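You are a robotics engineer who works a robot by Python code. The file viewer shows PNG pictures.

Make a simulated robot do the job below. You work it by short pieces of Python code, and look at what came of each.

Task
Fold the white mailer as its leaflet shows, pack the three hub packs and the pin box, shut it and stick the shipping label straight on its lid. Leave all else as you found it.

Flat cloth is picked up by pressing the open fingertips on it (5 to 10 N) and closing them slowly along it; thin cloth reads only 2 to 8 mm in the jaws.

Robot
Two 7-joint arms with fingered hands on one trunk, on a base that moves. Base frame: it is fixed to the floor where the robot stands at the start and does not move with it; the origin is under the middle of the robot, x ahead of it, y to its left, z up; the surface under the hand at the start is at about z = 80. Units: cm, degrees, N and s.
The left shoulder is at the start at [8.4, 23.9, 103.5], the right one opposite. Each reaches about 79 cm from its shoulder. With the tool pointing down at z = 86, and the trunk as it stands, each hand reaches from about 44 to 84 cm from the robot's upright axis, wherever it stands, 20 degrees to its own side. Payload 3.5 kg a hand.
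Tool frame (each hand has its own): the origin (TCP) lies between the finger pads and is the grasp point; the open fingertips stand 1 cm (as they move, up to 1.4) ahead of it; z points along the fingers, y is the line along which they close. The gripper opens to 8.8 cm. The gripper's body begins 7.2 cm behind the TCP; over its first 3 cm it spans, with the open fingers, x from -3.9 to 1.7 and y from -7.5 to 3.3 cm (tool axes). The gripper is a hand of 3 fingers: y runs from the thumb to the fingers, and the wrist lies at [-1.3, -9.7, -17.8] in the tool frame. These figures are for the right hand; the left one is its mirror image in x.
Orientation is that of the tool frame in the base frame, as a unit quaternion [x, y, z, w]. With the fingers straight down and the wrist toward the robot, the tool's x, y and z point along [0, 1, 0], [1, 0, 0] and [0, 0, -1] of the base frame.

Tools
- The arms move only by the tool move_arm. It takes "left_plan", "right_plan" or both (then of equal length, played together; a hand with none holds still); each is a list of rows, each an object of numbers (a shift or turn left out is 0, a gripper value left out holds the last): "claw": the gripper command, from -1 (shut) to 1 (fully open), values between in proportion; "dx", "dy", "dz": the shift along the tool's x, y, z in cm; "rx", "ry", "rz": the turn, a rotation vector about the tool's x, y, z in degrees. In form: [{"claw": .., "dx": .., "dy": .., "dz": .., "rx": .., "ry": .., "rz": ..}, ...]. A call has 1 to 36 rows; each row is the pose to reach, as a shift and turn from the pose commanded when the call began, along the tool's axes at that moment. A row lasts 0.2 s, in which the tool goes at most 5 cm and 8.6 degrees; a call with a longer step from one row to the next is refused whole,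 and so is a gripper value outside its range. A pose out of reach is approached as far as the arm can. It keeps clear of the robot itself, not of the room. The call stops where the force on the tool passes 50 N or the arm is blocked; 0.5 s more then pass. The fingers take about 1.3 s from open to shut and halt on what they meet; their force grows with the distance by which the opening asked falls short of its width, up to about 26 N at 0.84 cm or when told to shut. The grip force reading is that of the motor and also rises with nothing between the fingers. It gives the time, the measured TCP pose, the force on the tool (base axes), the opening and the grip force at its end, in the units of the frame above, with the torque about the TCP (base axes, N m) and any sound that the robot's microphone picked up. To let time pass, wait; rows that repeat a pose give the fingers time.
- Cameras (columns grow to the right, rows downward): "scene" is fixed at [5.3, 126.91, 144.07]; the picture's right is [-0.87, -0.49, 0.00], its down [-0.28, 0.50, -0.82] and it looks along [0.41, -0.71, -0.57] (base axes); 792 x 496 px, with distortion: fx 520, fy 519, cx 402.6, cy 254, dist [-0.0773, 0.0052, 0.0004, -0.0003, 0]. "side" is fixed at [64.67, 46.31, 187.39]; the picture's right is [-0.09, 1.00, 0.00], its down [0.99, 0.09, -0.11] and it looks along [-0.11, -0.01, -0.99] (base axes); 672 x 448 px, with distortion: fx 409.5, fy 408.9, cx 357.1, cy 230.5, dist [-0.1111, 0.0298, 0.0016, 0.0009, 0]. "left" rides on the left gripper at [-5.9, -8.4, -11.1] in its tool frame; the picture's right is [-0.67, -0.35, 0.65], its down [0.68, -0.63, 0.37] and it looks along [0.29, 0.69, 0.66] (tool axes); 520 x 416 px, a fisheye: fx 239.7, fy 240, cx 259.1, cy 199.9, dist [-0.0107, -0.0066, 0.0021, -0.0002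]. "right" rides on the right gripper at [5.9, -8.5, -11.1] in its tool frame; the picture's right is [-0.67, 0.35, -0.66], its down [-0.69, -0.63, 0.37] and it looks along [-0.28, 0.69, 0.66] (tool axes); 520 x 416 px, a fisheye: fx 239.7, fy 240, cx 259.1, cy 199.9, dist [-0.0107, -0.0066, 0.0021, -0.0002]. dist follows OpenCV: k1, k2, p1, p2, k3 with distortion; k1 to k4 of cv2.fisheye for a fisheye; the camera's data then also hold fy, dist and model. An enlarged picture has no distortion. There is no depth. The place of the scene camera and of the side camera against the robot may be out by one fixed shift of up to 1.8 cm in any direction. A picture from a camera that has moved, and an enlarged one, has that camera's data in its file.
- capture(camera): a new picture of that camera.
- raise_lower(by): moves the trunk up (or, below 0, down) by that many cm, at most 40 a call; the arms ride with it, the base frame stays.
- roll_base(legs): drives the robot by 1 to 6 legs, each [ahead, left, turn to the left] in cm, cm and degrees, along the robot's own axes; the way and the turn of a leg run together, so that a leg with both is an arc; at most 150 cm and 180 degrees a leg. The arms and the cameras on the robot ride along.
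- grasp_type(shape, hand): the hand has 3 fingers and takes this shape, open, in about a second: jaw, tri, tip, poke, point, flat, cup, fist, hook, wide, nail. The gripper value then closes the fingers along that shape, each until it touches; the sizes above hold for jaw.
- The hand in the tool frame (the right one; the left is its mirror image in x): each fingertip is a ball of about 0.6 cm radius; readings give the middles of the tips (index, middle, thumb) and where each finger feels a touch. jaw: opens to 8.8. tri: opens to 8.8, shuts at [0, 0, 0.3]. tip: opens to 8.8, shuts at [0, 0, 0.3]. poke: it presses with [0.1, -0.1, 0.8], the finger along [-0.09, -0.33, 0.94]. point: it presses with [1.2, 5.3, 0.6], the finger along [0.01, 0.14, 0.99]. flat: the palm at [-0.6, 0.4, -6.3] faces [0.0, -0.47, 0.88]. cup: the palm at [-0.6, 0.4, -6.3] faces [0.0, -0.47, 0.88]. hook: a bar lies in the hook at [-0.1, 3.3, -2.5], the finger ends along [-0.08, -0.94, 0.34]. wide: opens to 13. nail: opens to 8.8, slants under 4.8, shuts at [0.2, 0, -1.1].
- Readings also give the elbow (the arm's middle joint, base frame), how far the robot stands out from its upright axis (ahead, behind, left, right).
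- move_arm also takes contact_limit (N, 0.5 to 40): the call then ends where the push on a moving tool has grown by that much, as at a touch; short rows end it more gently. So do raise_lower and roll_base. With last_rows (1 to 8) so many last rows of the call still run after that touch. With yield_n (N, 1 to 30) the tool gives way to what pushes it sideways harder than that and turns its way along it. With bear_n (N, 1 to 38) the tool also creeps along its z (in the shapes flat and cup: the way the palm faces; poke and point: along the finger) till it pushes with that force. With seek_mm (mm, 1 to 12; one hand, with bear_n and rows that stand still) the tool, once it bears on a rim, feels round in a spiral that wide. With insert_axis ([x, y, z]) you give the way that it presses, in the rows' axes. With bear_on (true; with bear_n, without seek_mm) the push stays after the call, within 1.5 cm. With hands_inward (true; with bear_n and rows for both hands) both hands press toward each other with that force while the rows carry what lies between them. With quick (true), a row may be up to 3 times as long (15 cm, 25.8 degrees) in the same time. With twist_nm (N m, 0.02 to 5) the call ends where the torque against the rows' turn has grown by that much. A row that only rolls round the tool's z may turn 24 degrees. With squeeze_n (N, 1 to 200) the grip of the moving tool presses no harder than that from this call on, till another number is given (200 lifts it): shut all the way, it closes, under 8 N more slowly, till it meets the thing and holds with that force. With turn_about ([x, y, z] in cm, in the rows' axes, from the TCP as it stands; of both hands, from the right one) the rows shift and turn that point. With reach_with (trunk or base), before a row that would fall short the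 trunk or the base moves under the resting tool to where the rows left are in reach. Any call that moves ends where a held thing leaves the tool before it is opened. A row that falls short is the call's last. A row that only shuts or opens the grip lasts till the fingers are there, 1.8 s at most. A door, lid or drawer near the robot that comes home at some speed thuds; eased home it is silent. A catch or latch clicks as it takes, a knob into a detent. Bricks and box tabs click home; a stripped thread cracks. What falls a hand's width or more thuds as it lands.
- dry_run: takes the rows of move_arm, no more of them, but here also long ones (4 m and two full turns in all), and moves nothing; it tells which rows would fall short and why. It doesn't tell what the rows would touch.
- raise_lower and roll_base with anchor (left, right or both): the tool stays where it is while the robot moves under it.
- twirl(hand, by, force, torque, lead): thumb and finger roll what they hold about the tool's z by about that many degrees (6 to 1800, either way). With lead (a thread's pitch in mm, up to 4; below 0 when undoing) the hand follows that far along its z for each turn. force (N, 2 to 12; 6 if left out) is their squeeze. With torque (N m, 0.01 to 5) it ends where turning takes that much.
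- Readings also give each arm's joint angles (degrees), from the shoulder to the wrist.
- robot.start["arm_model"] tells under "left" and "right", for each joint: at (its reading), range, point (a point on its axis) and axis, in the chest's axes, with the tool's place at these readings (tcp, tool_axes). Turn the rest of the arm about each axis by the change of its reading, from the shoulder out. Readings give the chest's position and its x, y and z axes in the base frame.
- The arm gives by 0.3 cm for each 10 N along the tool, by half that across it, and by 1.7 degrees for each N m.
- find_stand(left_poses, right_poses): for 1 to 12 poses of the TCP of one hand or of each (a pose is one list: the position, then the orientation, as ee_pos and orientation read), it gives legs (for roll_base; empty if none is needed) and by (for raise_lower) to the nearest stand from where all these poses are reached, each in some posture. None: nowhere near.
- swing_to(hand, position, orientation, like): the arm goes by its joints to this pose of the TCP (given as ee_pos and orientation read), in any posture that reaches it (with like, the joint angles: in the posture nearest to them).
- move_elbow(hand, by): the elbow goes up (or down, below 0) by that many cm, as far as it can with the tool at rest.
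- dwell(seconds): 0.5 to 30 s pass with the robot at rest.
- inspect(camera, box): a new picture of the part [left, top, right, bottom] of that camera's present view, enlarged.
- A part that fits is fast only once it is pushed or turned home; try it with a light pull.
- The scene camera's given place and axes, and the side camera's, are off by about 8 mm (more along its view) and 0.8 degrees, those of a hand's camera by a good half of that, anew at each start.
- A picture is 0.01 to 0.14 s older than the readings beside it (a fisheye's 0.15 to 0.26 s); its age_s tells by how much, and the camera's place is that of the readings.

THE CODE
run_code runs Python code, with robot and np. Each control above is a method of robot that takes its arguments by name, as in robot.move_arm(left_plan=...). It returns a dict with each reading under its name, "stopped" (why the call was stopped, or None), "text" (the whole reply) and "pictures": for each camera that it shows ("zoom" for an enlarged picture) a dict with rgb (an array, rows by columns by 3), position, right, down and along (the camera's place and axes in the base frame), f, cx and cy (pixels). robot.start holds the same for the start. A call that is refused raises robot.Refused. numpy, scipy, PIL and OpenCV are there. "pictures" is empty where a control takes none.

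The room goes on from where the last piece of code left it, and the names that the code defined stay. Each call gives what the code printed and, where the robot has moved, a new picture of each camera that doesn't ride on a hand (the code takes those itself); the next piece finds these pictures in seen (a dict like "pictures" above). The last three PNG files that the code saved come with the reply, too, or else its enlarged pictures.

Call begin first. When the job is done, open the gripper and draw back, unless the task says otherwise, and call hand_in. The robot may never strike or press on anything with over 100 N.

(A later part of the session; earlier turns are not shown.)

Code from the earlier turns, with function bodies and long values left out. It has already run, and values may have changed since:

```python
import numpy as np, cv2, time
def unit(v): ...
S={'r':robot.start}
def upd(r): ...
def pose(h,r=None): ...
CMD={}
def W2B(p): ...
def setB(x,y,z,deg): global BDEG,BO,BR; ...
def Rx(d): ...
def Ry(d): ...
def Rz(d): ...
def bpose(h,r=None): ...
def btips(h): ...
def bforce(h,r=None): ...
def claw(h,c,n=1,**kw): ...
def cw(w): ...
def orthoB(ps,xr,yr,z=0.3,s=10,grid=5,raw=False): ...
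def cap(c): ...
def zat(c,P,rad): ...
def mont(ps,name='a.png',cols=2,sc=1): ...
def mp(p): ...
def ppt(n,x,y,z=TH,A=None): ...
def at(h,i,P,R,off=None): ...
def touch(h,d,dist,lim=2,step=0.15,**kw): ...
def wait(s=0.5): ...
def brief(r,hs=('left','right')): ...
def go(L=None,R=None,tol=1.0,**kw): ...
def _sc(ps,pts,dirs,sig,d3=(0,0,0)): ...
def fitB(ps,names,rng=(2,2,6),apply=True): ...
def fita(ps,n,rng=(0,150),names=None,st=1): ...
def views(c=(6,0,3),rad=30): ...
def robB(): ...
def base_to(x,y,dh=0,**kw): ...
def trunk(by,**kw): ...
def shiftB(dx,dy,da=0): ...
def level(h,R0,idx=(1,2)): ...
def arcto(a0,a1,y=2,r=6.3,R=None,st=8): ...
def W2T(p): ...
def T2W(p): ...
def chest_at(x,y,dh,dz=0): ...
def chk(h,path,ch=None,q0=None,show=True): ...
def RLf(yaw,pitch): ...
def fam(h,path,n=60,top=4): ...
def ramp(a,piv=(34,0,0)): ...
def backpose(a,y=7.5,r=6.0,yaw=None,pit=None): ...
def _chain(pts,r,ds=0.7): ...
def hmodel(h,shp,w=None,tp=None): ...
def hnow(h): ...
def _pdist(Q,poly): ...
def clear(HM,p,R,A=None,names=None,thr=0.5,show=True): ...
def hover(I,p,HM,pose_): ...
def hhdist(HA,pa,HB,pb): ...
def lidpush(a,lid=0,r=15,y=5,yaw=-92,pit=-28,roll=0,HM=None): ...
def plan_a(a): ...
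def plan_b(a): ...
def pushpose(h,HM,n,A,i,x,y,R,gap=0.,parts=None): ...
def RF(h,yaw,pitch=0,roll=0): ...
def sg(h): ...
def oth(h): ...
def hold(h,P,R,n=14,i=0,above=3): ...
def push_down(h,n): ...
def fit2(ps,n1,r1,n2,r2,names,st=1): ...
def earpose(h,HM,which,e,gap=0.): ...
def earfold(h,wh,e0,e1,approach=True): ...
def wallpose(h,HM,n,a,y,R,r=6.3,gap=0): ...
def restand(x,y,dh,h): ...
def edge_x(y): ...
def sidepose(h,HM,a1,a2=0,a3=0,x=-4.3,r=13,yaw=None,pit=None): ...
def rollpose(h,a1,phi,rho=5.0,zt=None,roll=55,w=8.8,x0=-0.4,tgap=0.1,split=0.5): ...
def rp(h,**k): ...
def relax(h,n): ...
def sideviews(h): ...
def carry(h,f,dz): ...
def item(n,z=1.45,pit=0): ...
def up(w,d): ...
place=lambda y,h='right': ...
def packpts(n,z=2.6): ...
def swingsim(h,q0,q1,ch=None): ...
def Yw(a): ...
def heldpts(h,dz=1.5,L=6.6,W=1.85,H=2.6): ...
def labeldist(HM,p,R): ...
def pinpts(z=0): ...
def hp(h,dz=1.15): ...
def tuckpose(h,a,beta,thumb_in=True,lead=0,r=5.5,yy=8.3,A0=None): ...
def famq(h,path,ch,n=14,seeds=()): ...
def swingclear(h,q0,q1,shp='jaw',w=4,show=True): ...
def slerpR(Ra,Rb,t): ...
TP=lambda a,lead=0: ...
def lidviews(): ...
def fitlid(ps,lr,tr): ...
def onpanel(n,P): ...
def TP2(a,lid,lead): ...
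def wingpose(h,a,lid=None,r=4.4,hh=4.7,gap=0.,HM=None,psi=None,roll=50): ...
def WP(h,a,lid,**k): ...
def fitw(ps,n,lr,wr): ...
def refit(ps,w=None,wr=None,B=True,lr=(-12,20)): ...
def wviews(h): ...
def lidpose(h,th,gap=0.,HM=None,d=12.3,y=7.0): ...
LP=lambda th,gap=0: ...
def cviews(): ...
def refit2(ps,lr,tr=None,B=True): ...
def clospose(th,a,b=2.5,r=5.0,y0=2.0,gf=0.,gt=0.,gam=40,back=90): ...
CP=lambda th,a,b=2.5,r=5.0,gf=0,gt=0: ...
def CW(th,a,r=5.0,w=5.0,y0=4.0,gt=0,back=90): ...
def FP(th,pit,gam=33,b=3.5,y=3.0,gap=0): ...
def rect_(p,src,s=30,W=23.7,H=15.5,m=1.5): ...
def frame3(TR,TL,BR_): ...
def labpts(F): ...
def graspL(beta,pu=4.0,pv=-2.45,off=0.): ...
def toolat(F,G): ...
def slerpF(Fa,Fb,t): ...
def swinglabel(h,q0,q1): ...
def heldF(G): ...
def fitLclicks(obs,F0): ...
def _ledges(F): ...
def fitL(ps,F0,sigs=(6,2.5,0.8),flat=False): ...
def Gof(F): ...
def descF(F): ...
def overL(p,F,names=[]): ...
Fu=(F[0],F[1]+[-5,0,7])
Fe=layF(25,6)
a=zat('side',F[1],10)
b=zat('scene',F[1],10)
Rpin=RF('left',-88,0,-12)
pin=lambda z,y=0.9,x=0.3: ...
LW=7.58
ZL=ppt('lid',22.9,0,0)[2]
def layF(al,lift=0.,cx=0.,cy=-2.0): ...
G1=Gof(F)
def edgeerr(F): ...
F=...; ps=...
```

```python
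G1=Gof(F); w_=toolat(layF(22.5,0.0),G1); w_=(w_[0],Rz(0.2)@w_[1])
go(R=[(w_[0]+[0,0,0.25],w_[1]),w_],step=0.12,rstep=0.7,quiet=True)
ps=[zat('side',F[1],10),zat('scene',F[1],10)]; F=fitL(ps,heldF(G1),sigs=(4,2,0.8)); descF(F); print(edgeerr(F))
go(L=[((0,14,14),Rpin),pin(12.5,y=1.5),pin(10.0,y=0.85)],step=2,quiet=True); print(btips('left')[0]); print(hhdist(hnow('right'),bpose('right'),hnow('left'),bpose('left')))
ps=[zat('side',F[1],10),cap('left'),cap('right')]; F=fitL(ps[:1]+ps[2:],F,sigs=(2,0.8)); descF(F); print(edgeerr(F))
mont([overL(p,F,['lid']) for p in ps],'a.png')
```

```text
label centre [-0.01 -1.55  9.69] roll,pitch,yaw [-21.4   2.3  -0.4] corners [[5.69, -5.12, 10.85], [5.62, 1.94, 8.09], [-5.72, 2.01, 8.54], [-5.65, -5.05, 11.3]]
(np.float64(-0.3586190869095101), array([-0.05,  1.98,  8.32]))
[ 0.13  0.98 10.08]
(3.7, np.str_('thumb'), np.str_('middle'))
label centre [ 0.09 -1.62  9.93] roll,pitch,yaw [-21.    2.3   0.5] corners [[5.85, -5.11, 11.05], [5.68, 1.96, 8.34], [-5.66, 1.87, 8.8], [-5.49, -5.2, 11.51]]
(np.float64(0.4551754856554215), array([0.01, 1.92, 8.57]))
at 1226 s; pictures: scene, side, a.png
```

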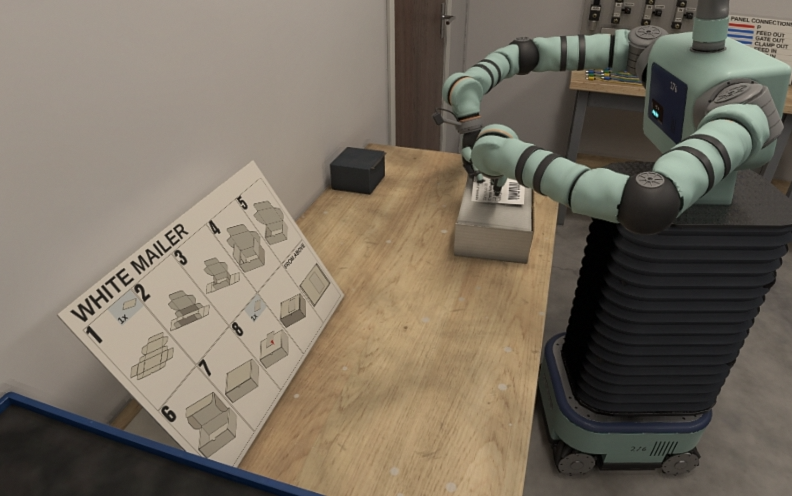

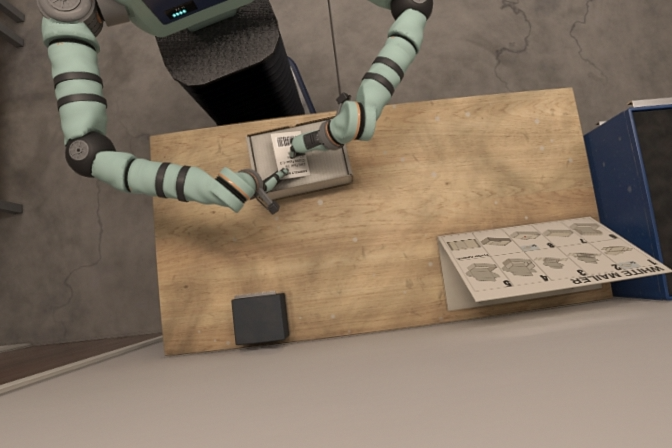

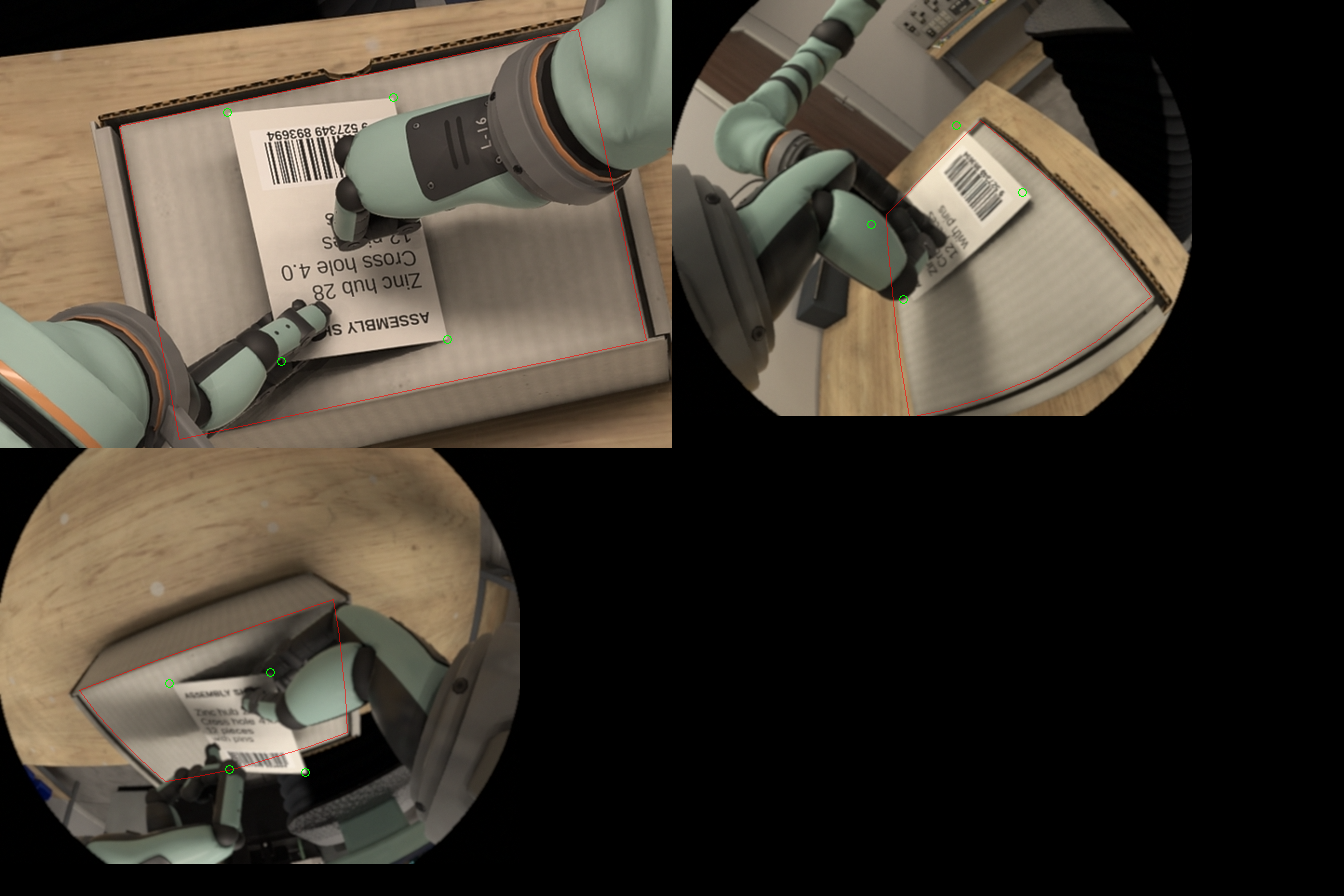

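```python
def lviews(): return [zat('side',(0,-1.6,9.5),10),zat('scene',(0,-1.6,9.5),10)]
ps=lviews(); F=fitL(ps,F,sigs=(4,2,0.8)); descF(F)
for it in range(3):
    P=labpts(F); dz=(P[2][2]-7.82)-(P[1][2]-8.02); ya,m=edgeerr(F); print('front-back gap diff',round(dz,2),'yaw',round(ya,2),m.round(2))
    if abs(dz)<0.2 and abs(ya)<0.5 and m[2]<8.1: break
    p,R=CMD['right'] if CMD.get('right') is not None else pose('right'); p,R=W2B(p),BR.T@R
    M=Rz(-0.7*ya)@Ry(-0.55*np.degrees(dz/11.35)); c=P[1]; pn=c+M@(p-c)+[0,0.6*(1.79-m[1]),0.8*(8.02-P[1][2])]
    go(R=[(pn,M@R)],step=0.1,rstep=0.5,quiet=True,track=True)
    ps=lviews(); F=fitL(ps,(M@F[0],c+M@(F[1]-c)),sigs=(4,2,0.8)); descF(F)
print(edgeerr(F)); mont([overL(p,F,['lid']) for p in ps],'a.png')
```

```text
label centre [-0.03 -1.65  9.53] roll,pitch,yaw [-18.3   2.8   0.1] corners [[5.7, -5.24, 10.44], [5.57, 1.96, 8.07], [-5.77, 1.93, 8.63], [-5.63, -5.26, 11.0]]
front-back gap diff 0.76 yaw 0.13 [-0.1   1.95  8.35]
label centre [-0.12 -1.84  9.44] roll,pitch,yaw [-19.9   0.8   0.8] corners [[5.63, -5.32, 10.65], [5.48, 1.81, 8.07], [-5.86, 1.64, 8.24], [-5.72, -5.49, 10.81]]
front-back gap diff 0.36 yaw 0.85 [-0.19  1.72  8.15]
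label centre [-0.18 -1.77  9.33] roll,pitch,yaw [-19.5  -0.1   0. ] corners [[5.5, -5.34, 10.61], [5.5, 1.81, 8.08], [-5.85, 1.8, 8.05], [-5.85, -5.34, 10.58]]
front-back gap diff 0.17 yaw 0.03 [-0.18  1.8   8.06]
(np.float64(0.027046372317504477), array([-0.18,  1.8 ,  8.06]))
at 1228 s; pictures: scene, side, a.png
```

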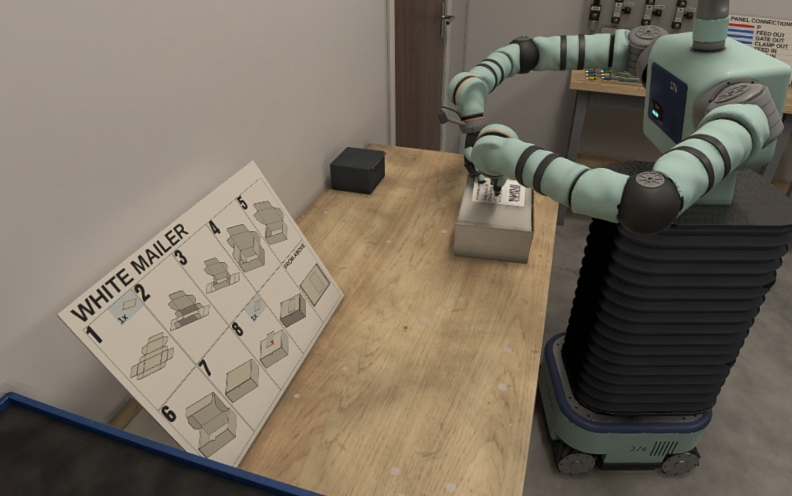

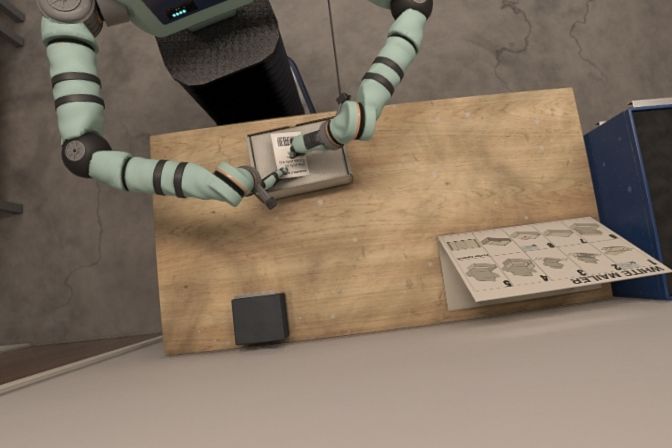

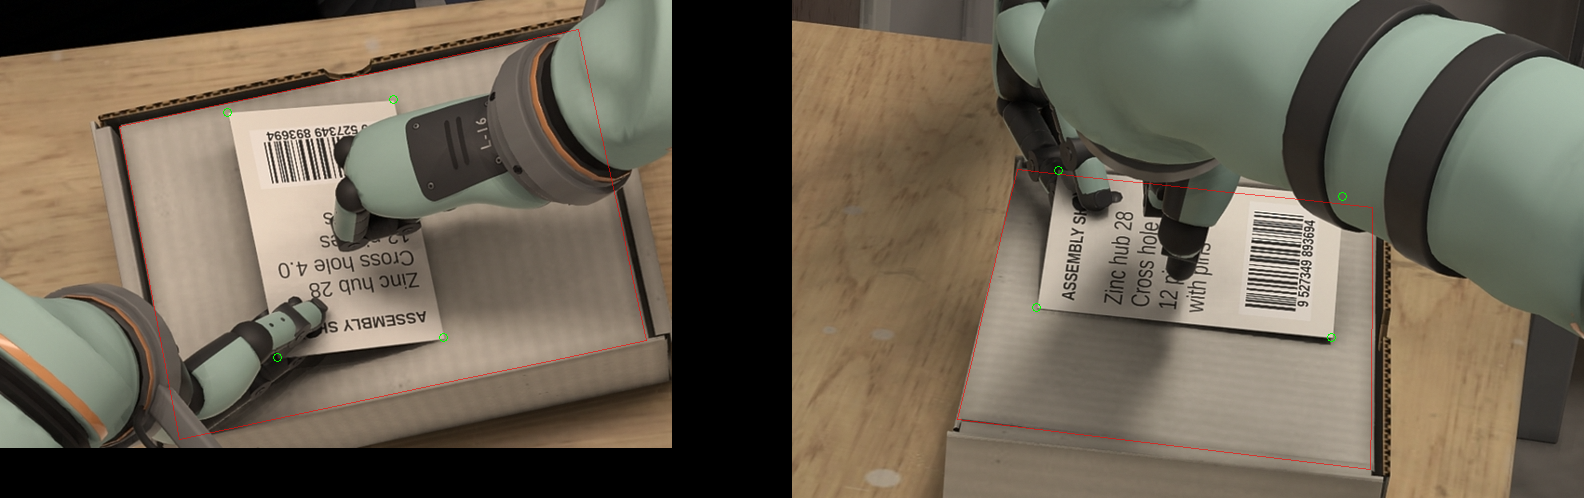

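```python
go(L=[pin(9.5,y=1.15,x=0.2)],step=0.3,quiet=True); print(btips('left')[0])
r=touch('left',(0,0,-1),1.0,lim=1.5,step=0.08); brief(r,['left']); print(btips('left')[0])
r=upd(robot.move_arm(left_plan=[{'dx':0.}]*6,bear_n=2.5,bear_on=True)); CMD['left']=None; brief(r); print(btips('left')[0])
ps=lviews(); F=fitL(ps,F,sigs=(4,2,0.8)); descF(F); print(edgeerr(F)); clear(hnow('right'),*bpose('right'),thr=1.5)
mont([overL(p,F,['lid']) for p in ps],'a.png')
```

```text
[0.3  1.15 9.48]
t=1232 STOP: stopped in row 10 (left hand): the force on the tool changed by as much as was asked; the commanded pose now l [l p=[0.5  1.06 9.  ] F=[-0.3  1.3  1.9] w=0.01 g=0.1]
  | left_touch: [[-0.49, 0.22, 0.9], -, -] | right_touch: [[0.42, -0.24, 0.27], [-0.9, -0.19, 0.17], [0.01, -0.2, 0.31]]
t=1232 STOP: stopped in row 10 (left hand): the force on the tool changed by as much as was asked; the commanded pose now l [l p=[0.5  1.06 9.  ] F=[-0.3  1.3  1.9] w=0.01 g=0.1]
  | left_touch: [[-0.49, 0.22, 0.9], -, -] | right_touch: [[0.42, -0.24, 0.27], [-0.9, -0.19, 0.17], [0.01, -0.2, 0.31]]
[0.32 1.01 8.8 ]
t=1233 [l p=[0.48 1.14 8.96] F=[-0.3 -0.   1.1] w=0.01 g=0.1] [r p=[ 4.02 -4.12 10.13] F=[-0.3  0.5  0.2] w=0.00 g=6.7]
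  | right_touch: [[0.56, -0.15, 0.31], [-0.88, -0.03, 0.2], [0.07, -0.27, 0.31]]
[0.19 1.32 8.83]
label centre [-0.23 -1.82  8.91] roll,pitch,yaw [-13.7  -0.7  -0.8] corners [[5.38, -5.59, 9.88], [5.51, 1.78, 8.09], [-5.84, 1.94, 7.94], [-5.96, -5.43, 9.73]]
(np.float64(-0.811228575155742), array([-0.16,  1.86,  8.01]))
    lid:middle 0.8
at 1233 s; pictures: scene, side, a.png
```

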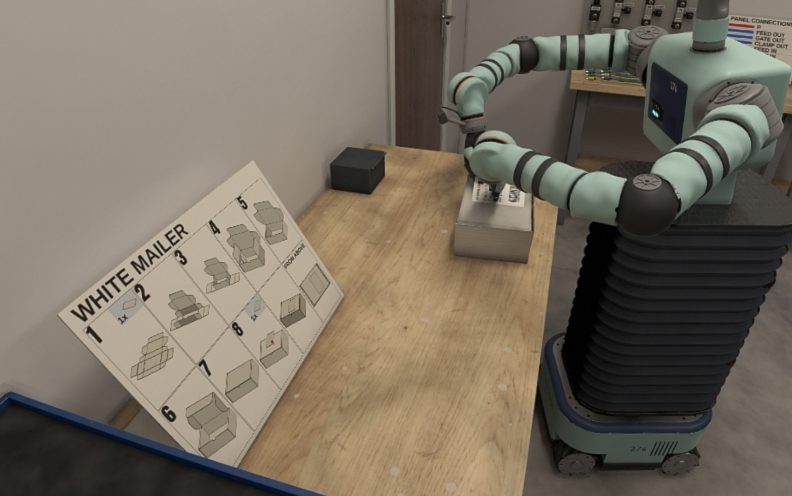

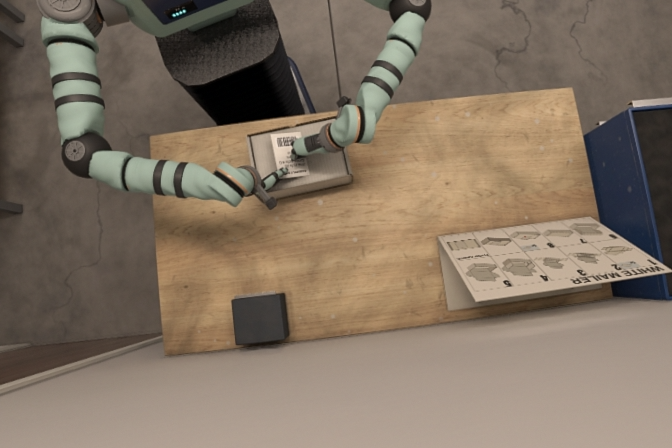

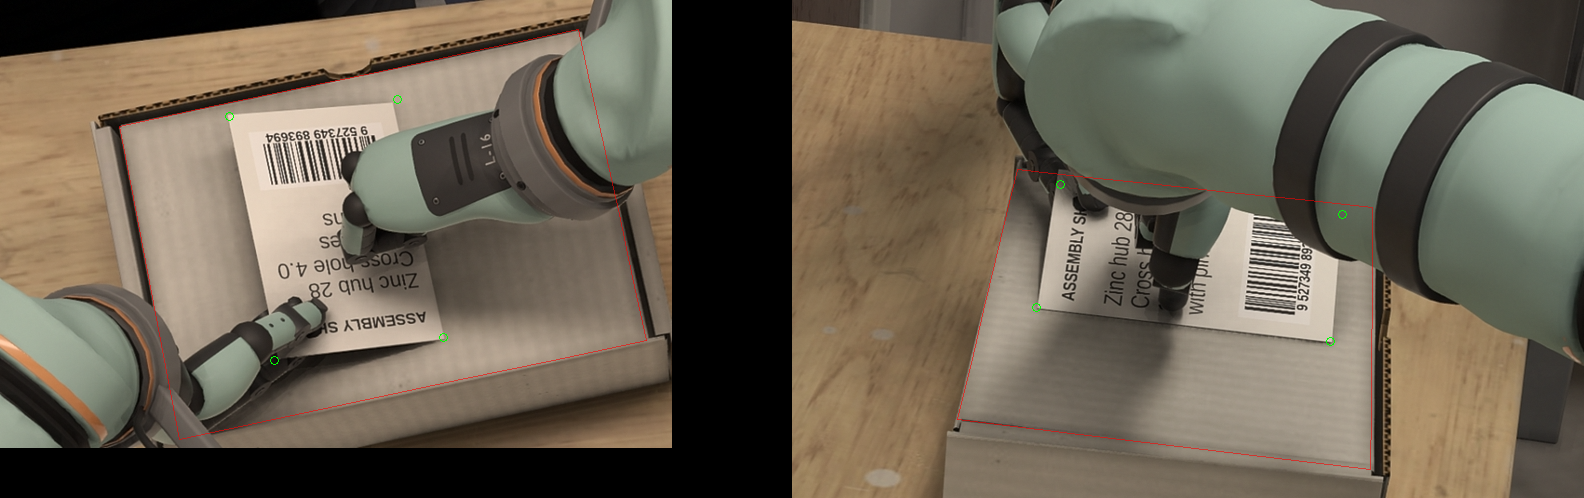

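```python
r=claw('right',cw(0.9),3); brief(r); print(btips('right'))
I0=zat('side',(0,-1.6,9.5),10)
p,R=bpose('right'); d=unit([0.4,-0.9,0])
go(R=[(p+d*1.5+[0,0,0.05],R)],step=0.15); I1=zat('side',(0,-1.6,9.5),10); print(bforce('left'))
go(R=[(p+d*3.2+[0,0,0.15],R)],step=0.12); I2=zat('side',(0,-1.6,9.5),10); brief(wait(1.0))
I3=zat('scene',(0,-1.6,9.5),10)
mont([I0,I1,I2,I3],'a.png')
```

```text
t=1235 [l p=[0.45 1.18 8.93] F=[-0.4  1.5  2.5] w=0.01 g=0.0] [r p=[ 4.01 -4.1  10.14] F=[-0.8 -0.3  1.4] w=0.58 g=0.1]
  | left_touch: [[-0.42, 0.36, 0.91], -, -] | right_touch: [-, [-0.79, 3.86, -2.25], -]
[[ 4.4  -4.08  9.2 ]
 [ 3.15 -4.64  9.48]
 [ 3.76 -3.47 10.81]]
t=1238 [r p=[ 4.62 -5.57 10.16] F=[0.6 1.8 2.4] w=0.81 g=0.0]
  | left_touch: [[-0.35, 0.3, 0.84], -, -] | right_touch: [-, [-0.71, 3.99, -2.24], -]
[ 0.1  -0.98  1.1 ]
t=1241 [r p=[ 5.28 -6.87 10.17] F=[-1.1  3.9  3.4] w=0.83 g=0.0]
  | left_touch: [[-0.41, 0.34, 0.92], -, -] | right_touch: [-, [-0.89, 4.08, -2.47], -]
t=1242 [l p=[0.56 1.29 8.7 ] F=[0.9 0.3 2. ] w=0.01 g=0.1] [r p=[ 5.26 -6.86 10.21] F=[-0.5  2.5  4. ] w=0.88 g=0.1]
  | left_touch: [[-0.38, 0.02, 0.83], -, -] | right_touch: [-, [-0.86, 4.06, -2.44], -]
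at 1242 s; pictures: scene, side, a.png
```

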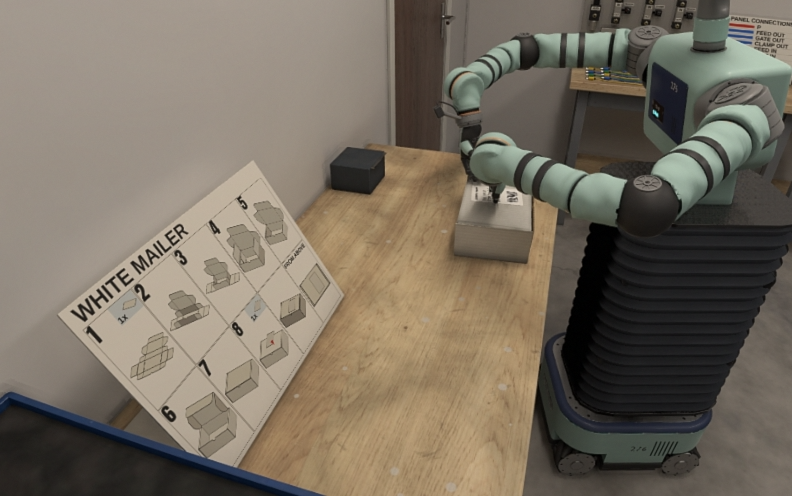

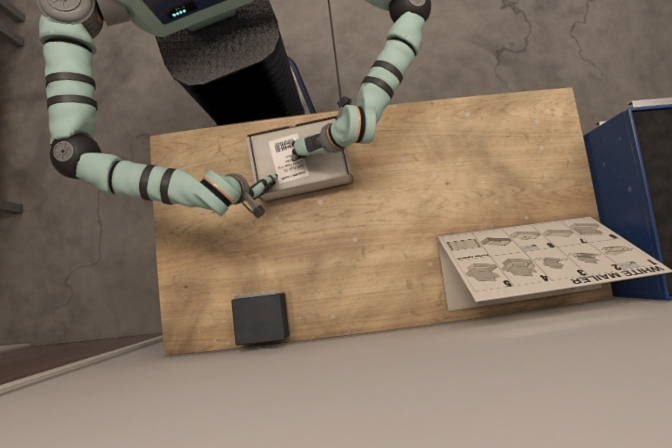

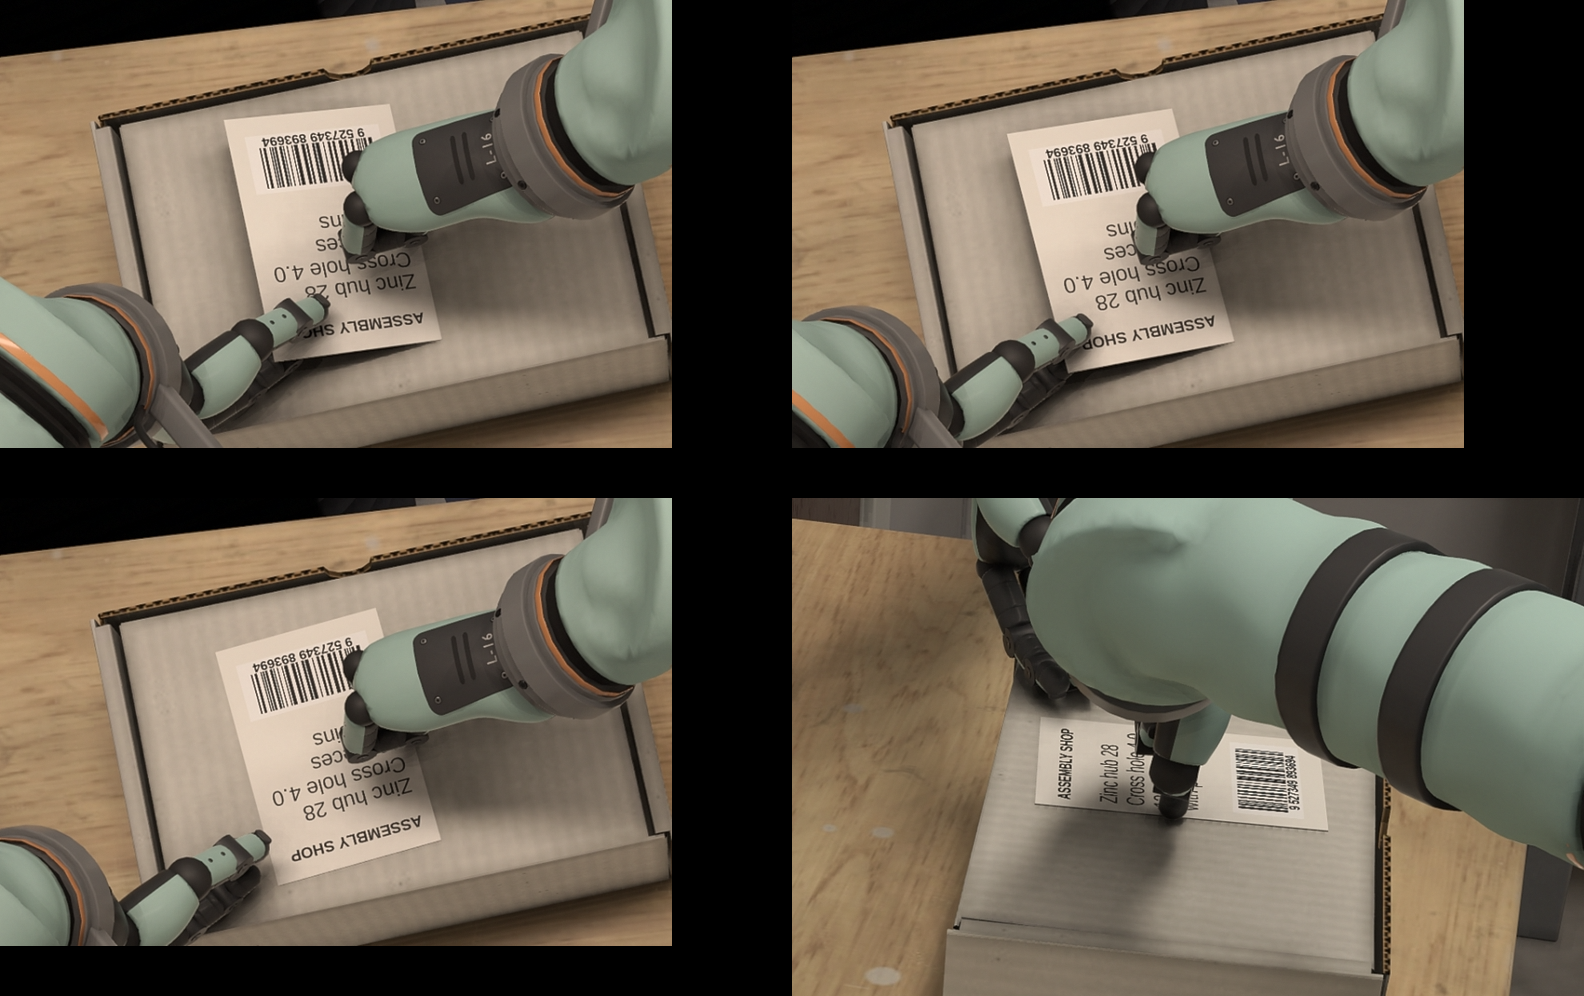

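```python
p,R=bpose('right'); go(R=[(p+[0,-0.1,1.0],R),(p+[0,-2,4],R),(p+[0,-8,7],R)],step=1,quiet=True)
p,R=bpose('left'); go(L=[(p+[0,0,1.0],R)],step=0.3,quiet=True); go(L=[(p+[-2,12,4],R)],step=2,quiet=True)
ps=[zat('side',(0,0,8),13),zat('scene',(0,0,8),13)]
fitB(ps,['soL','soR','stL','stR','lid'],rng=(0.4,0.4,1.5))
def flatF(yaw,cx,cy): return (Ry(-0.9)@Rz(yaw),np.array([cx,cy,ZL+0.03+cx*0.016]))
ps=[zat('side',(0,-2,8),9),zat('scene',(0,-2,8),9)]
F=fitL(ps,flatF(3,-0.1,-2.2),sigs=(6,2.5,0.8),flat=True); descF(F)
o=orthoB(zat('side',(0,0,8),13),(-9,9),(-13,13),z=ZL,s=30,grid=1)
mont([overL(ps[0],F,['lid']),o],'a.png')
```

```text
blank moved by [0.   0.01 0.01] now [36.68 29.76 80.  ] 18.34
label centre [ 0.21 -2.54  7.95] roll,pitch,yaw [-0.  -0.9  3.7] corners [[6.11, -5.96, 8.04], [5.63, 1.61, 8.03], [-5.7, 0.88, 7.85], [-5.21, -6.69, 7.86]]
at 1248 s; pictures: scene, side, a.png
```

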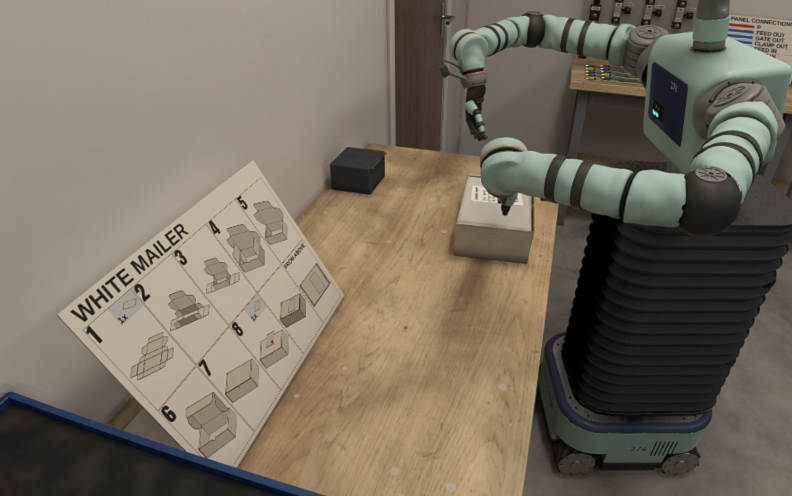

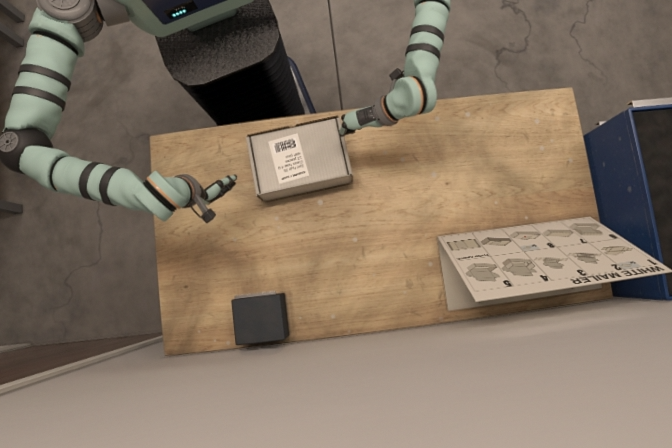

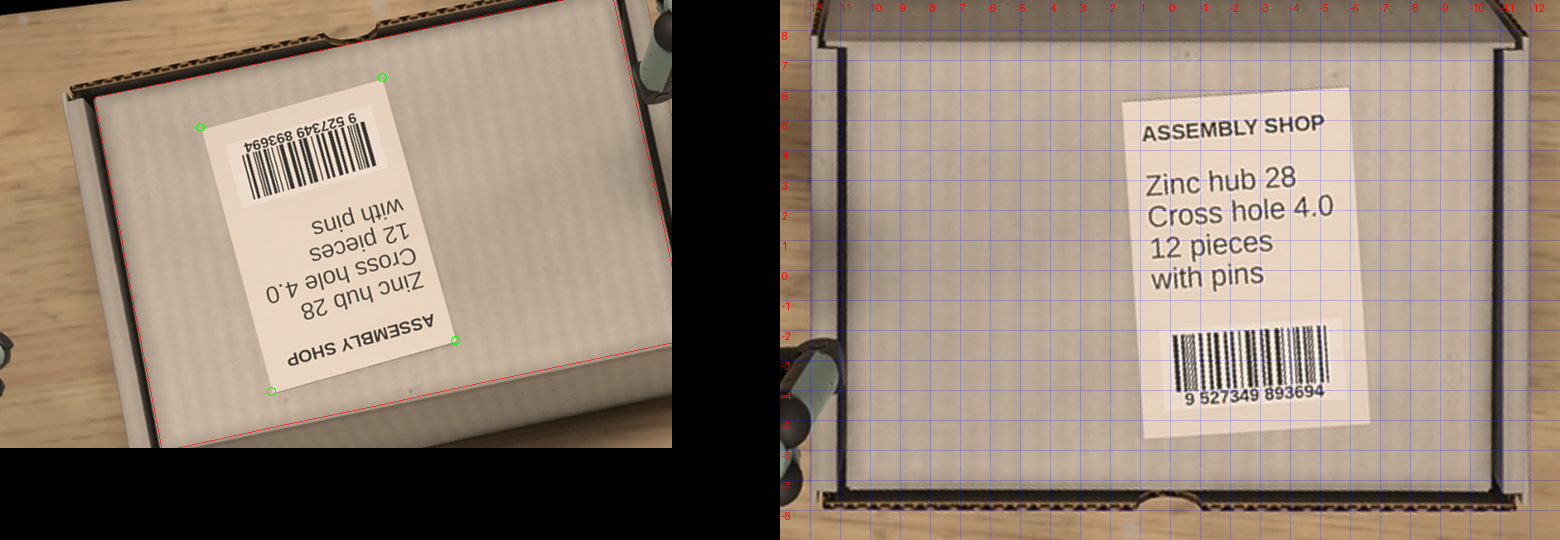

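```python
go(L=[pin(10.5,y=-2.8,x=-4.2)],step=2,quiet=True); go(L=[pin(8.9,y=-2.8,x=-4.2)],step=0.4,quiet=True)
r=touch('left',(0,0,-1),0.7,lim=1.0,step=0.06); print(btips('left')[0], bforce('left',wait(0.6)), S['r'].get('left_touch'))
def bdrag(h,d,n,rows=8,rz=0,**kw):
    p,R=bpose(h); pl=[]
    for k in list(range(1,rows+1)):
        v=R.T@np.array(d,float)*k/rows; rv=R.T@[0,0,rz*k/rows]; pl.append(dict(dx=float(v[0]),dy=float(v[1]),dz=float(v[2]),rx=float(rv[0]),ry=float(rv[1]),rz=float(rv[2])))
    r=upd(robot.move_arm(**{h+'_plan':pl},bear_n=n,**kw)); CMD[h]=None; brief(r,[h]); return r
bdrag('left',(0,0.7,0),1.3); print(btips('left')[0])
p,R=bpose('left'); go(L=[(p+[0,0,1.0],R)],step=0.3,quiet=True); go(L=[(p+[-2,14,4],R)],step=2,quiet=True)
ps=[zat('side',(0,-2,8),9),zat('scene',(0,-2,8),9)]
F=fitL(ps,F,sigs=(6,2.5,0.8),flat=True); descF(F)
mont([overL(ps[0],F,['lid']),overL(ps[1],F,['lid'])],'a.png')
```

```text
t=1254 STOP: stopped in row 10 (left hand): the force on the tool changed by as much as was asked; the commanded pose now l [l p=[-4.   -2.77  8.55] F=[ 0.7  0.1 -0.1] w=0.01 g=0.1]
[-4.14 -2.72  8.34] [ 0.76 -0.25  0.8 ] [[-0.55, 0.15, 0.99], None, None]
t=1257 [l p=[-4.07 -2.11  8.62] F=[-0.1 -0.5  0.6] w=0.01 g=0.2]
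[-4.31 -2.02  8.38]
label centre [ 0.21 -2.53  7.95] roll,pitch,yaw [-0.  -0.9  3.6] corners [[6.11, -5.96, 8.04], [5.64, 1.61, 8.03], [-5.69, 0.89, 7.85], [-5.21, -6.68, 7.86]]
at 1260 s; pictures: scene, side, a.png
```

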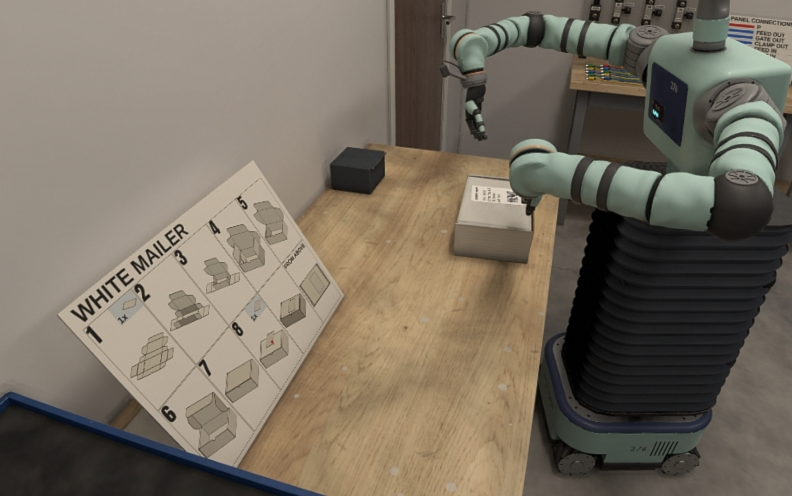

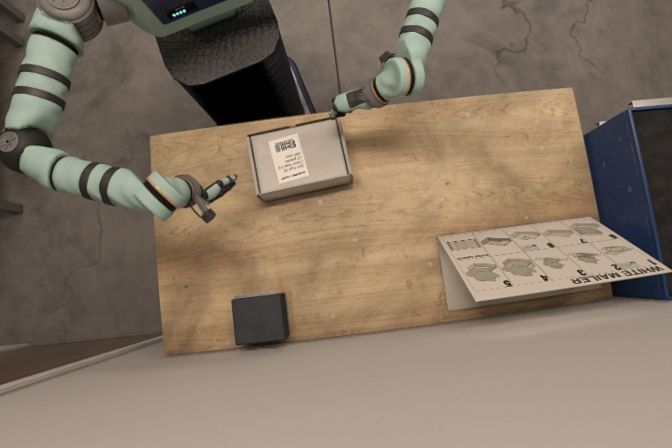

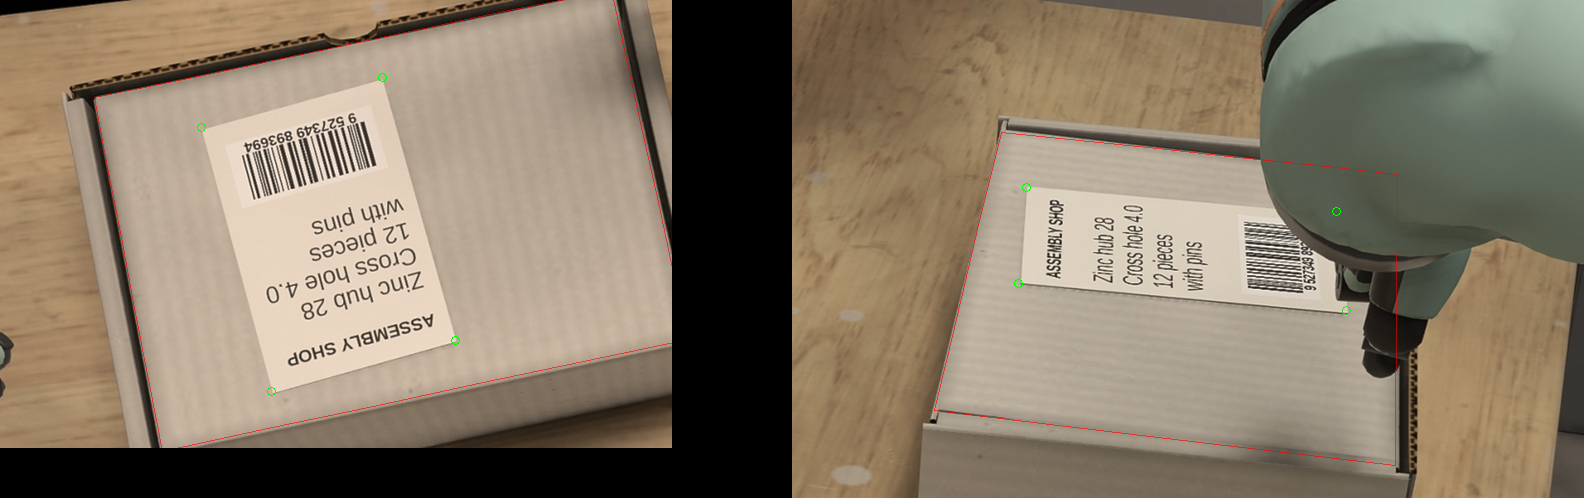

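```python
go(L=[pin(11,y=-7.7,x=-4.0)],step=2,quiet=True); go(L=[pin(8.8,y=-7.7,x=-4.0)],step=0.4,quiet=True)
r=touch('left',(0,0,-1),0.8,lim=1.5,step=0.06); print(btips('left')[0], bforce('left',wait(0.6)), S['r'].get('left_touch'))
bdrag('left',(0,0,0),2.0,rows=5); print(btips('left')[0])
for k in range(3):
    bdrag('left',(0,0.55,0),2.0,rows=6); print(btips('left')[0])
p,R=bpose('left'); go(L=[(p+[0,0,1.0],R)],step=0.3,quiet=True); go(L=[(p+[-2,20,4],R)],step=2,quiet=True)
ps=[zat('side',(0,-2,8),9),zat('scene',(0,-2,8),9)]
F=fitL(ps,F,sigs=(8,4,2,0.8),flat=True); descF(F)
mont([overL(ps[0],F,['lid']),overL(ps[1],F,['lid'])],'a.png')
```

```text
t=1267 STOP: stopped in row 9 (left hand): the force on the tool changed by as much as was asked; the commanded pose now li [l p=[-3.77 -7.62  8.61] F=[-0.2 -0.3  0.8] w=0.01 g=0.1]
[-3.95 -7.51  8.41] [-0.47  0.16  0.9 ] None
t=1269 [l p=[-3.83 -7.69  8.67] F=[-1.   0.9  2.3] w=0.01 g=0.1]
  | left_touch: [[-0.42, 0.23, 0.91], -, -]
[-3.99 -7.88  8.41]
t=1270 [l p=[-3.84 -7.14  8.53] F=[-1.6  1.5  4.7] w=0.01 g=0.0]
  | left_touch: [[-0.42, 0.14, 0.86], -, -]
[-4.   -7.17  8.41]
t=1272 [l p=[-3.71 -6.61  8.49] F=[-0.3 -0.4  1.8] w=0.01 g=0.1]
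  | left_touch: [[-0.54, -0.13, 0.76], -, -]
[-4.03 -6.2   8.39]
t=1273 [l p=[-3.68 -5.97  8.62] F=[-0.  -1.   1.9] w=0.01 g=0.0]
  | left_touch: [[-0.64, -0.6, 0.61], -, -]
[-3.99 -5.34  8.62]
label centre [ 0.21 -2.54  7.95] roll,pitch,yaw [-0.  -0.9  3.6] corners [[6.12, -5.96, 8.04], [5.64, 1.6, 8.03], [-5.69, 0.89, 7.85], [-5.21, -6.67, 7.86]]
at 1277 s; pictures: scene, side, a.png
```

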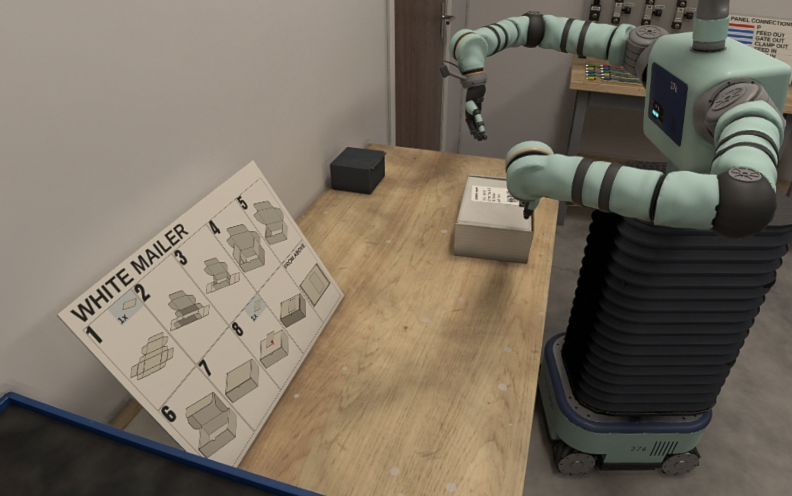

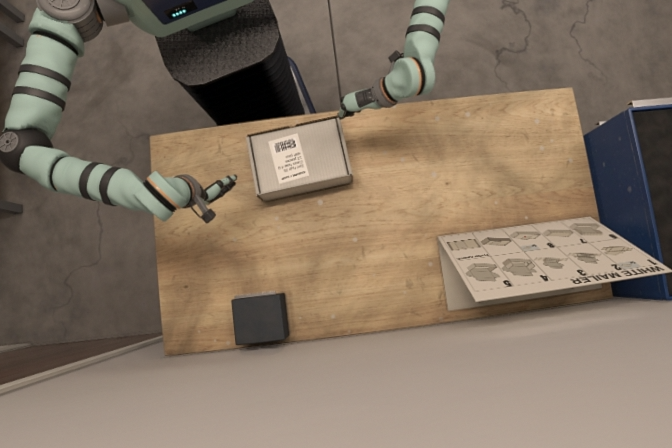

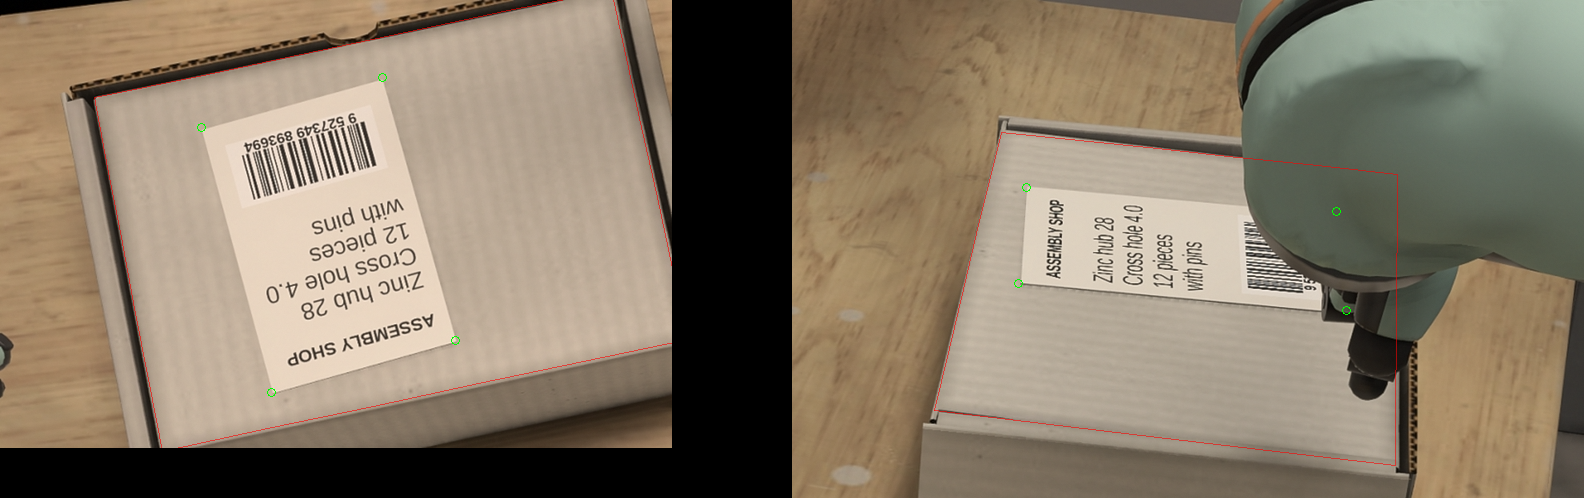

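```python
p,R=bpose('left'); go(L=[((-3,24,9),RF('left',-88,0,-25))],step=2,quiet=True)
P=labpts(F)
zs=[zat('scene',P[1],2.2),zat('scene',P[2],2.2),zat('scene',P[3],2.2),zat('scene',P[0],2.2)]
mont(zs,'a.png')
ps=[zat('side',(0,-2,8),8),zat('scene',(0,-2,8),7)]
F6=fitL(ps,F,sigs=(2,0.8,0.5)); descF(F6); print([ppt('lid',15.4+(7.52-x),0,0)[2].round(2) for x in labpts(F6)[:,0]])
```

```text
label centre [ 0.18 -2.55  7.86] roll,pitch,yaw [-0.6 -1.6  3.9] corners [[6.1, -5.95, 8.07], [5.59, 1.62, 7.98], [-5.73, 0.85, 7.66], [-5.22, -6.71, 7.74]]
[np.float64(8.02), np.float64(8.02), np.float64(7.82), np.float64(7.83)]
at 1279 s; pictures: scene, side, a.png
```

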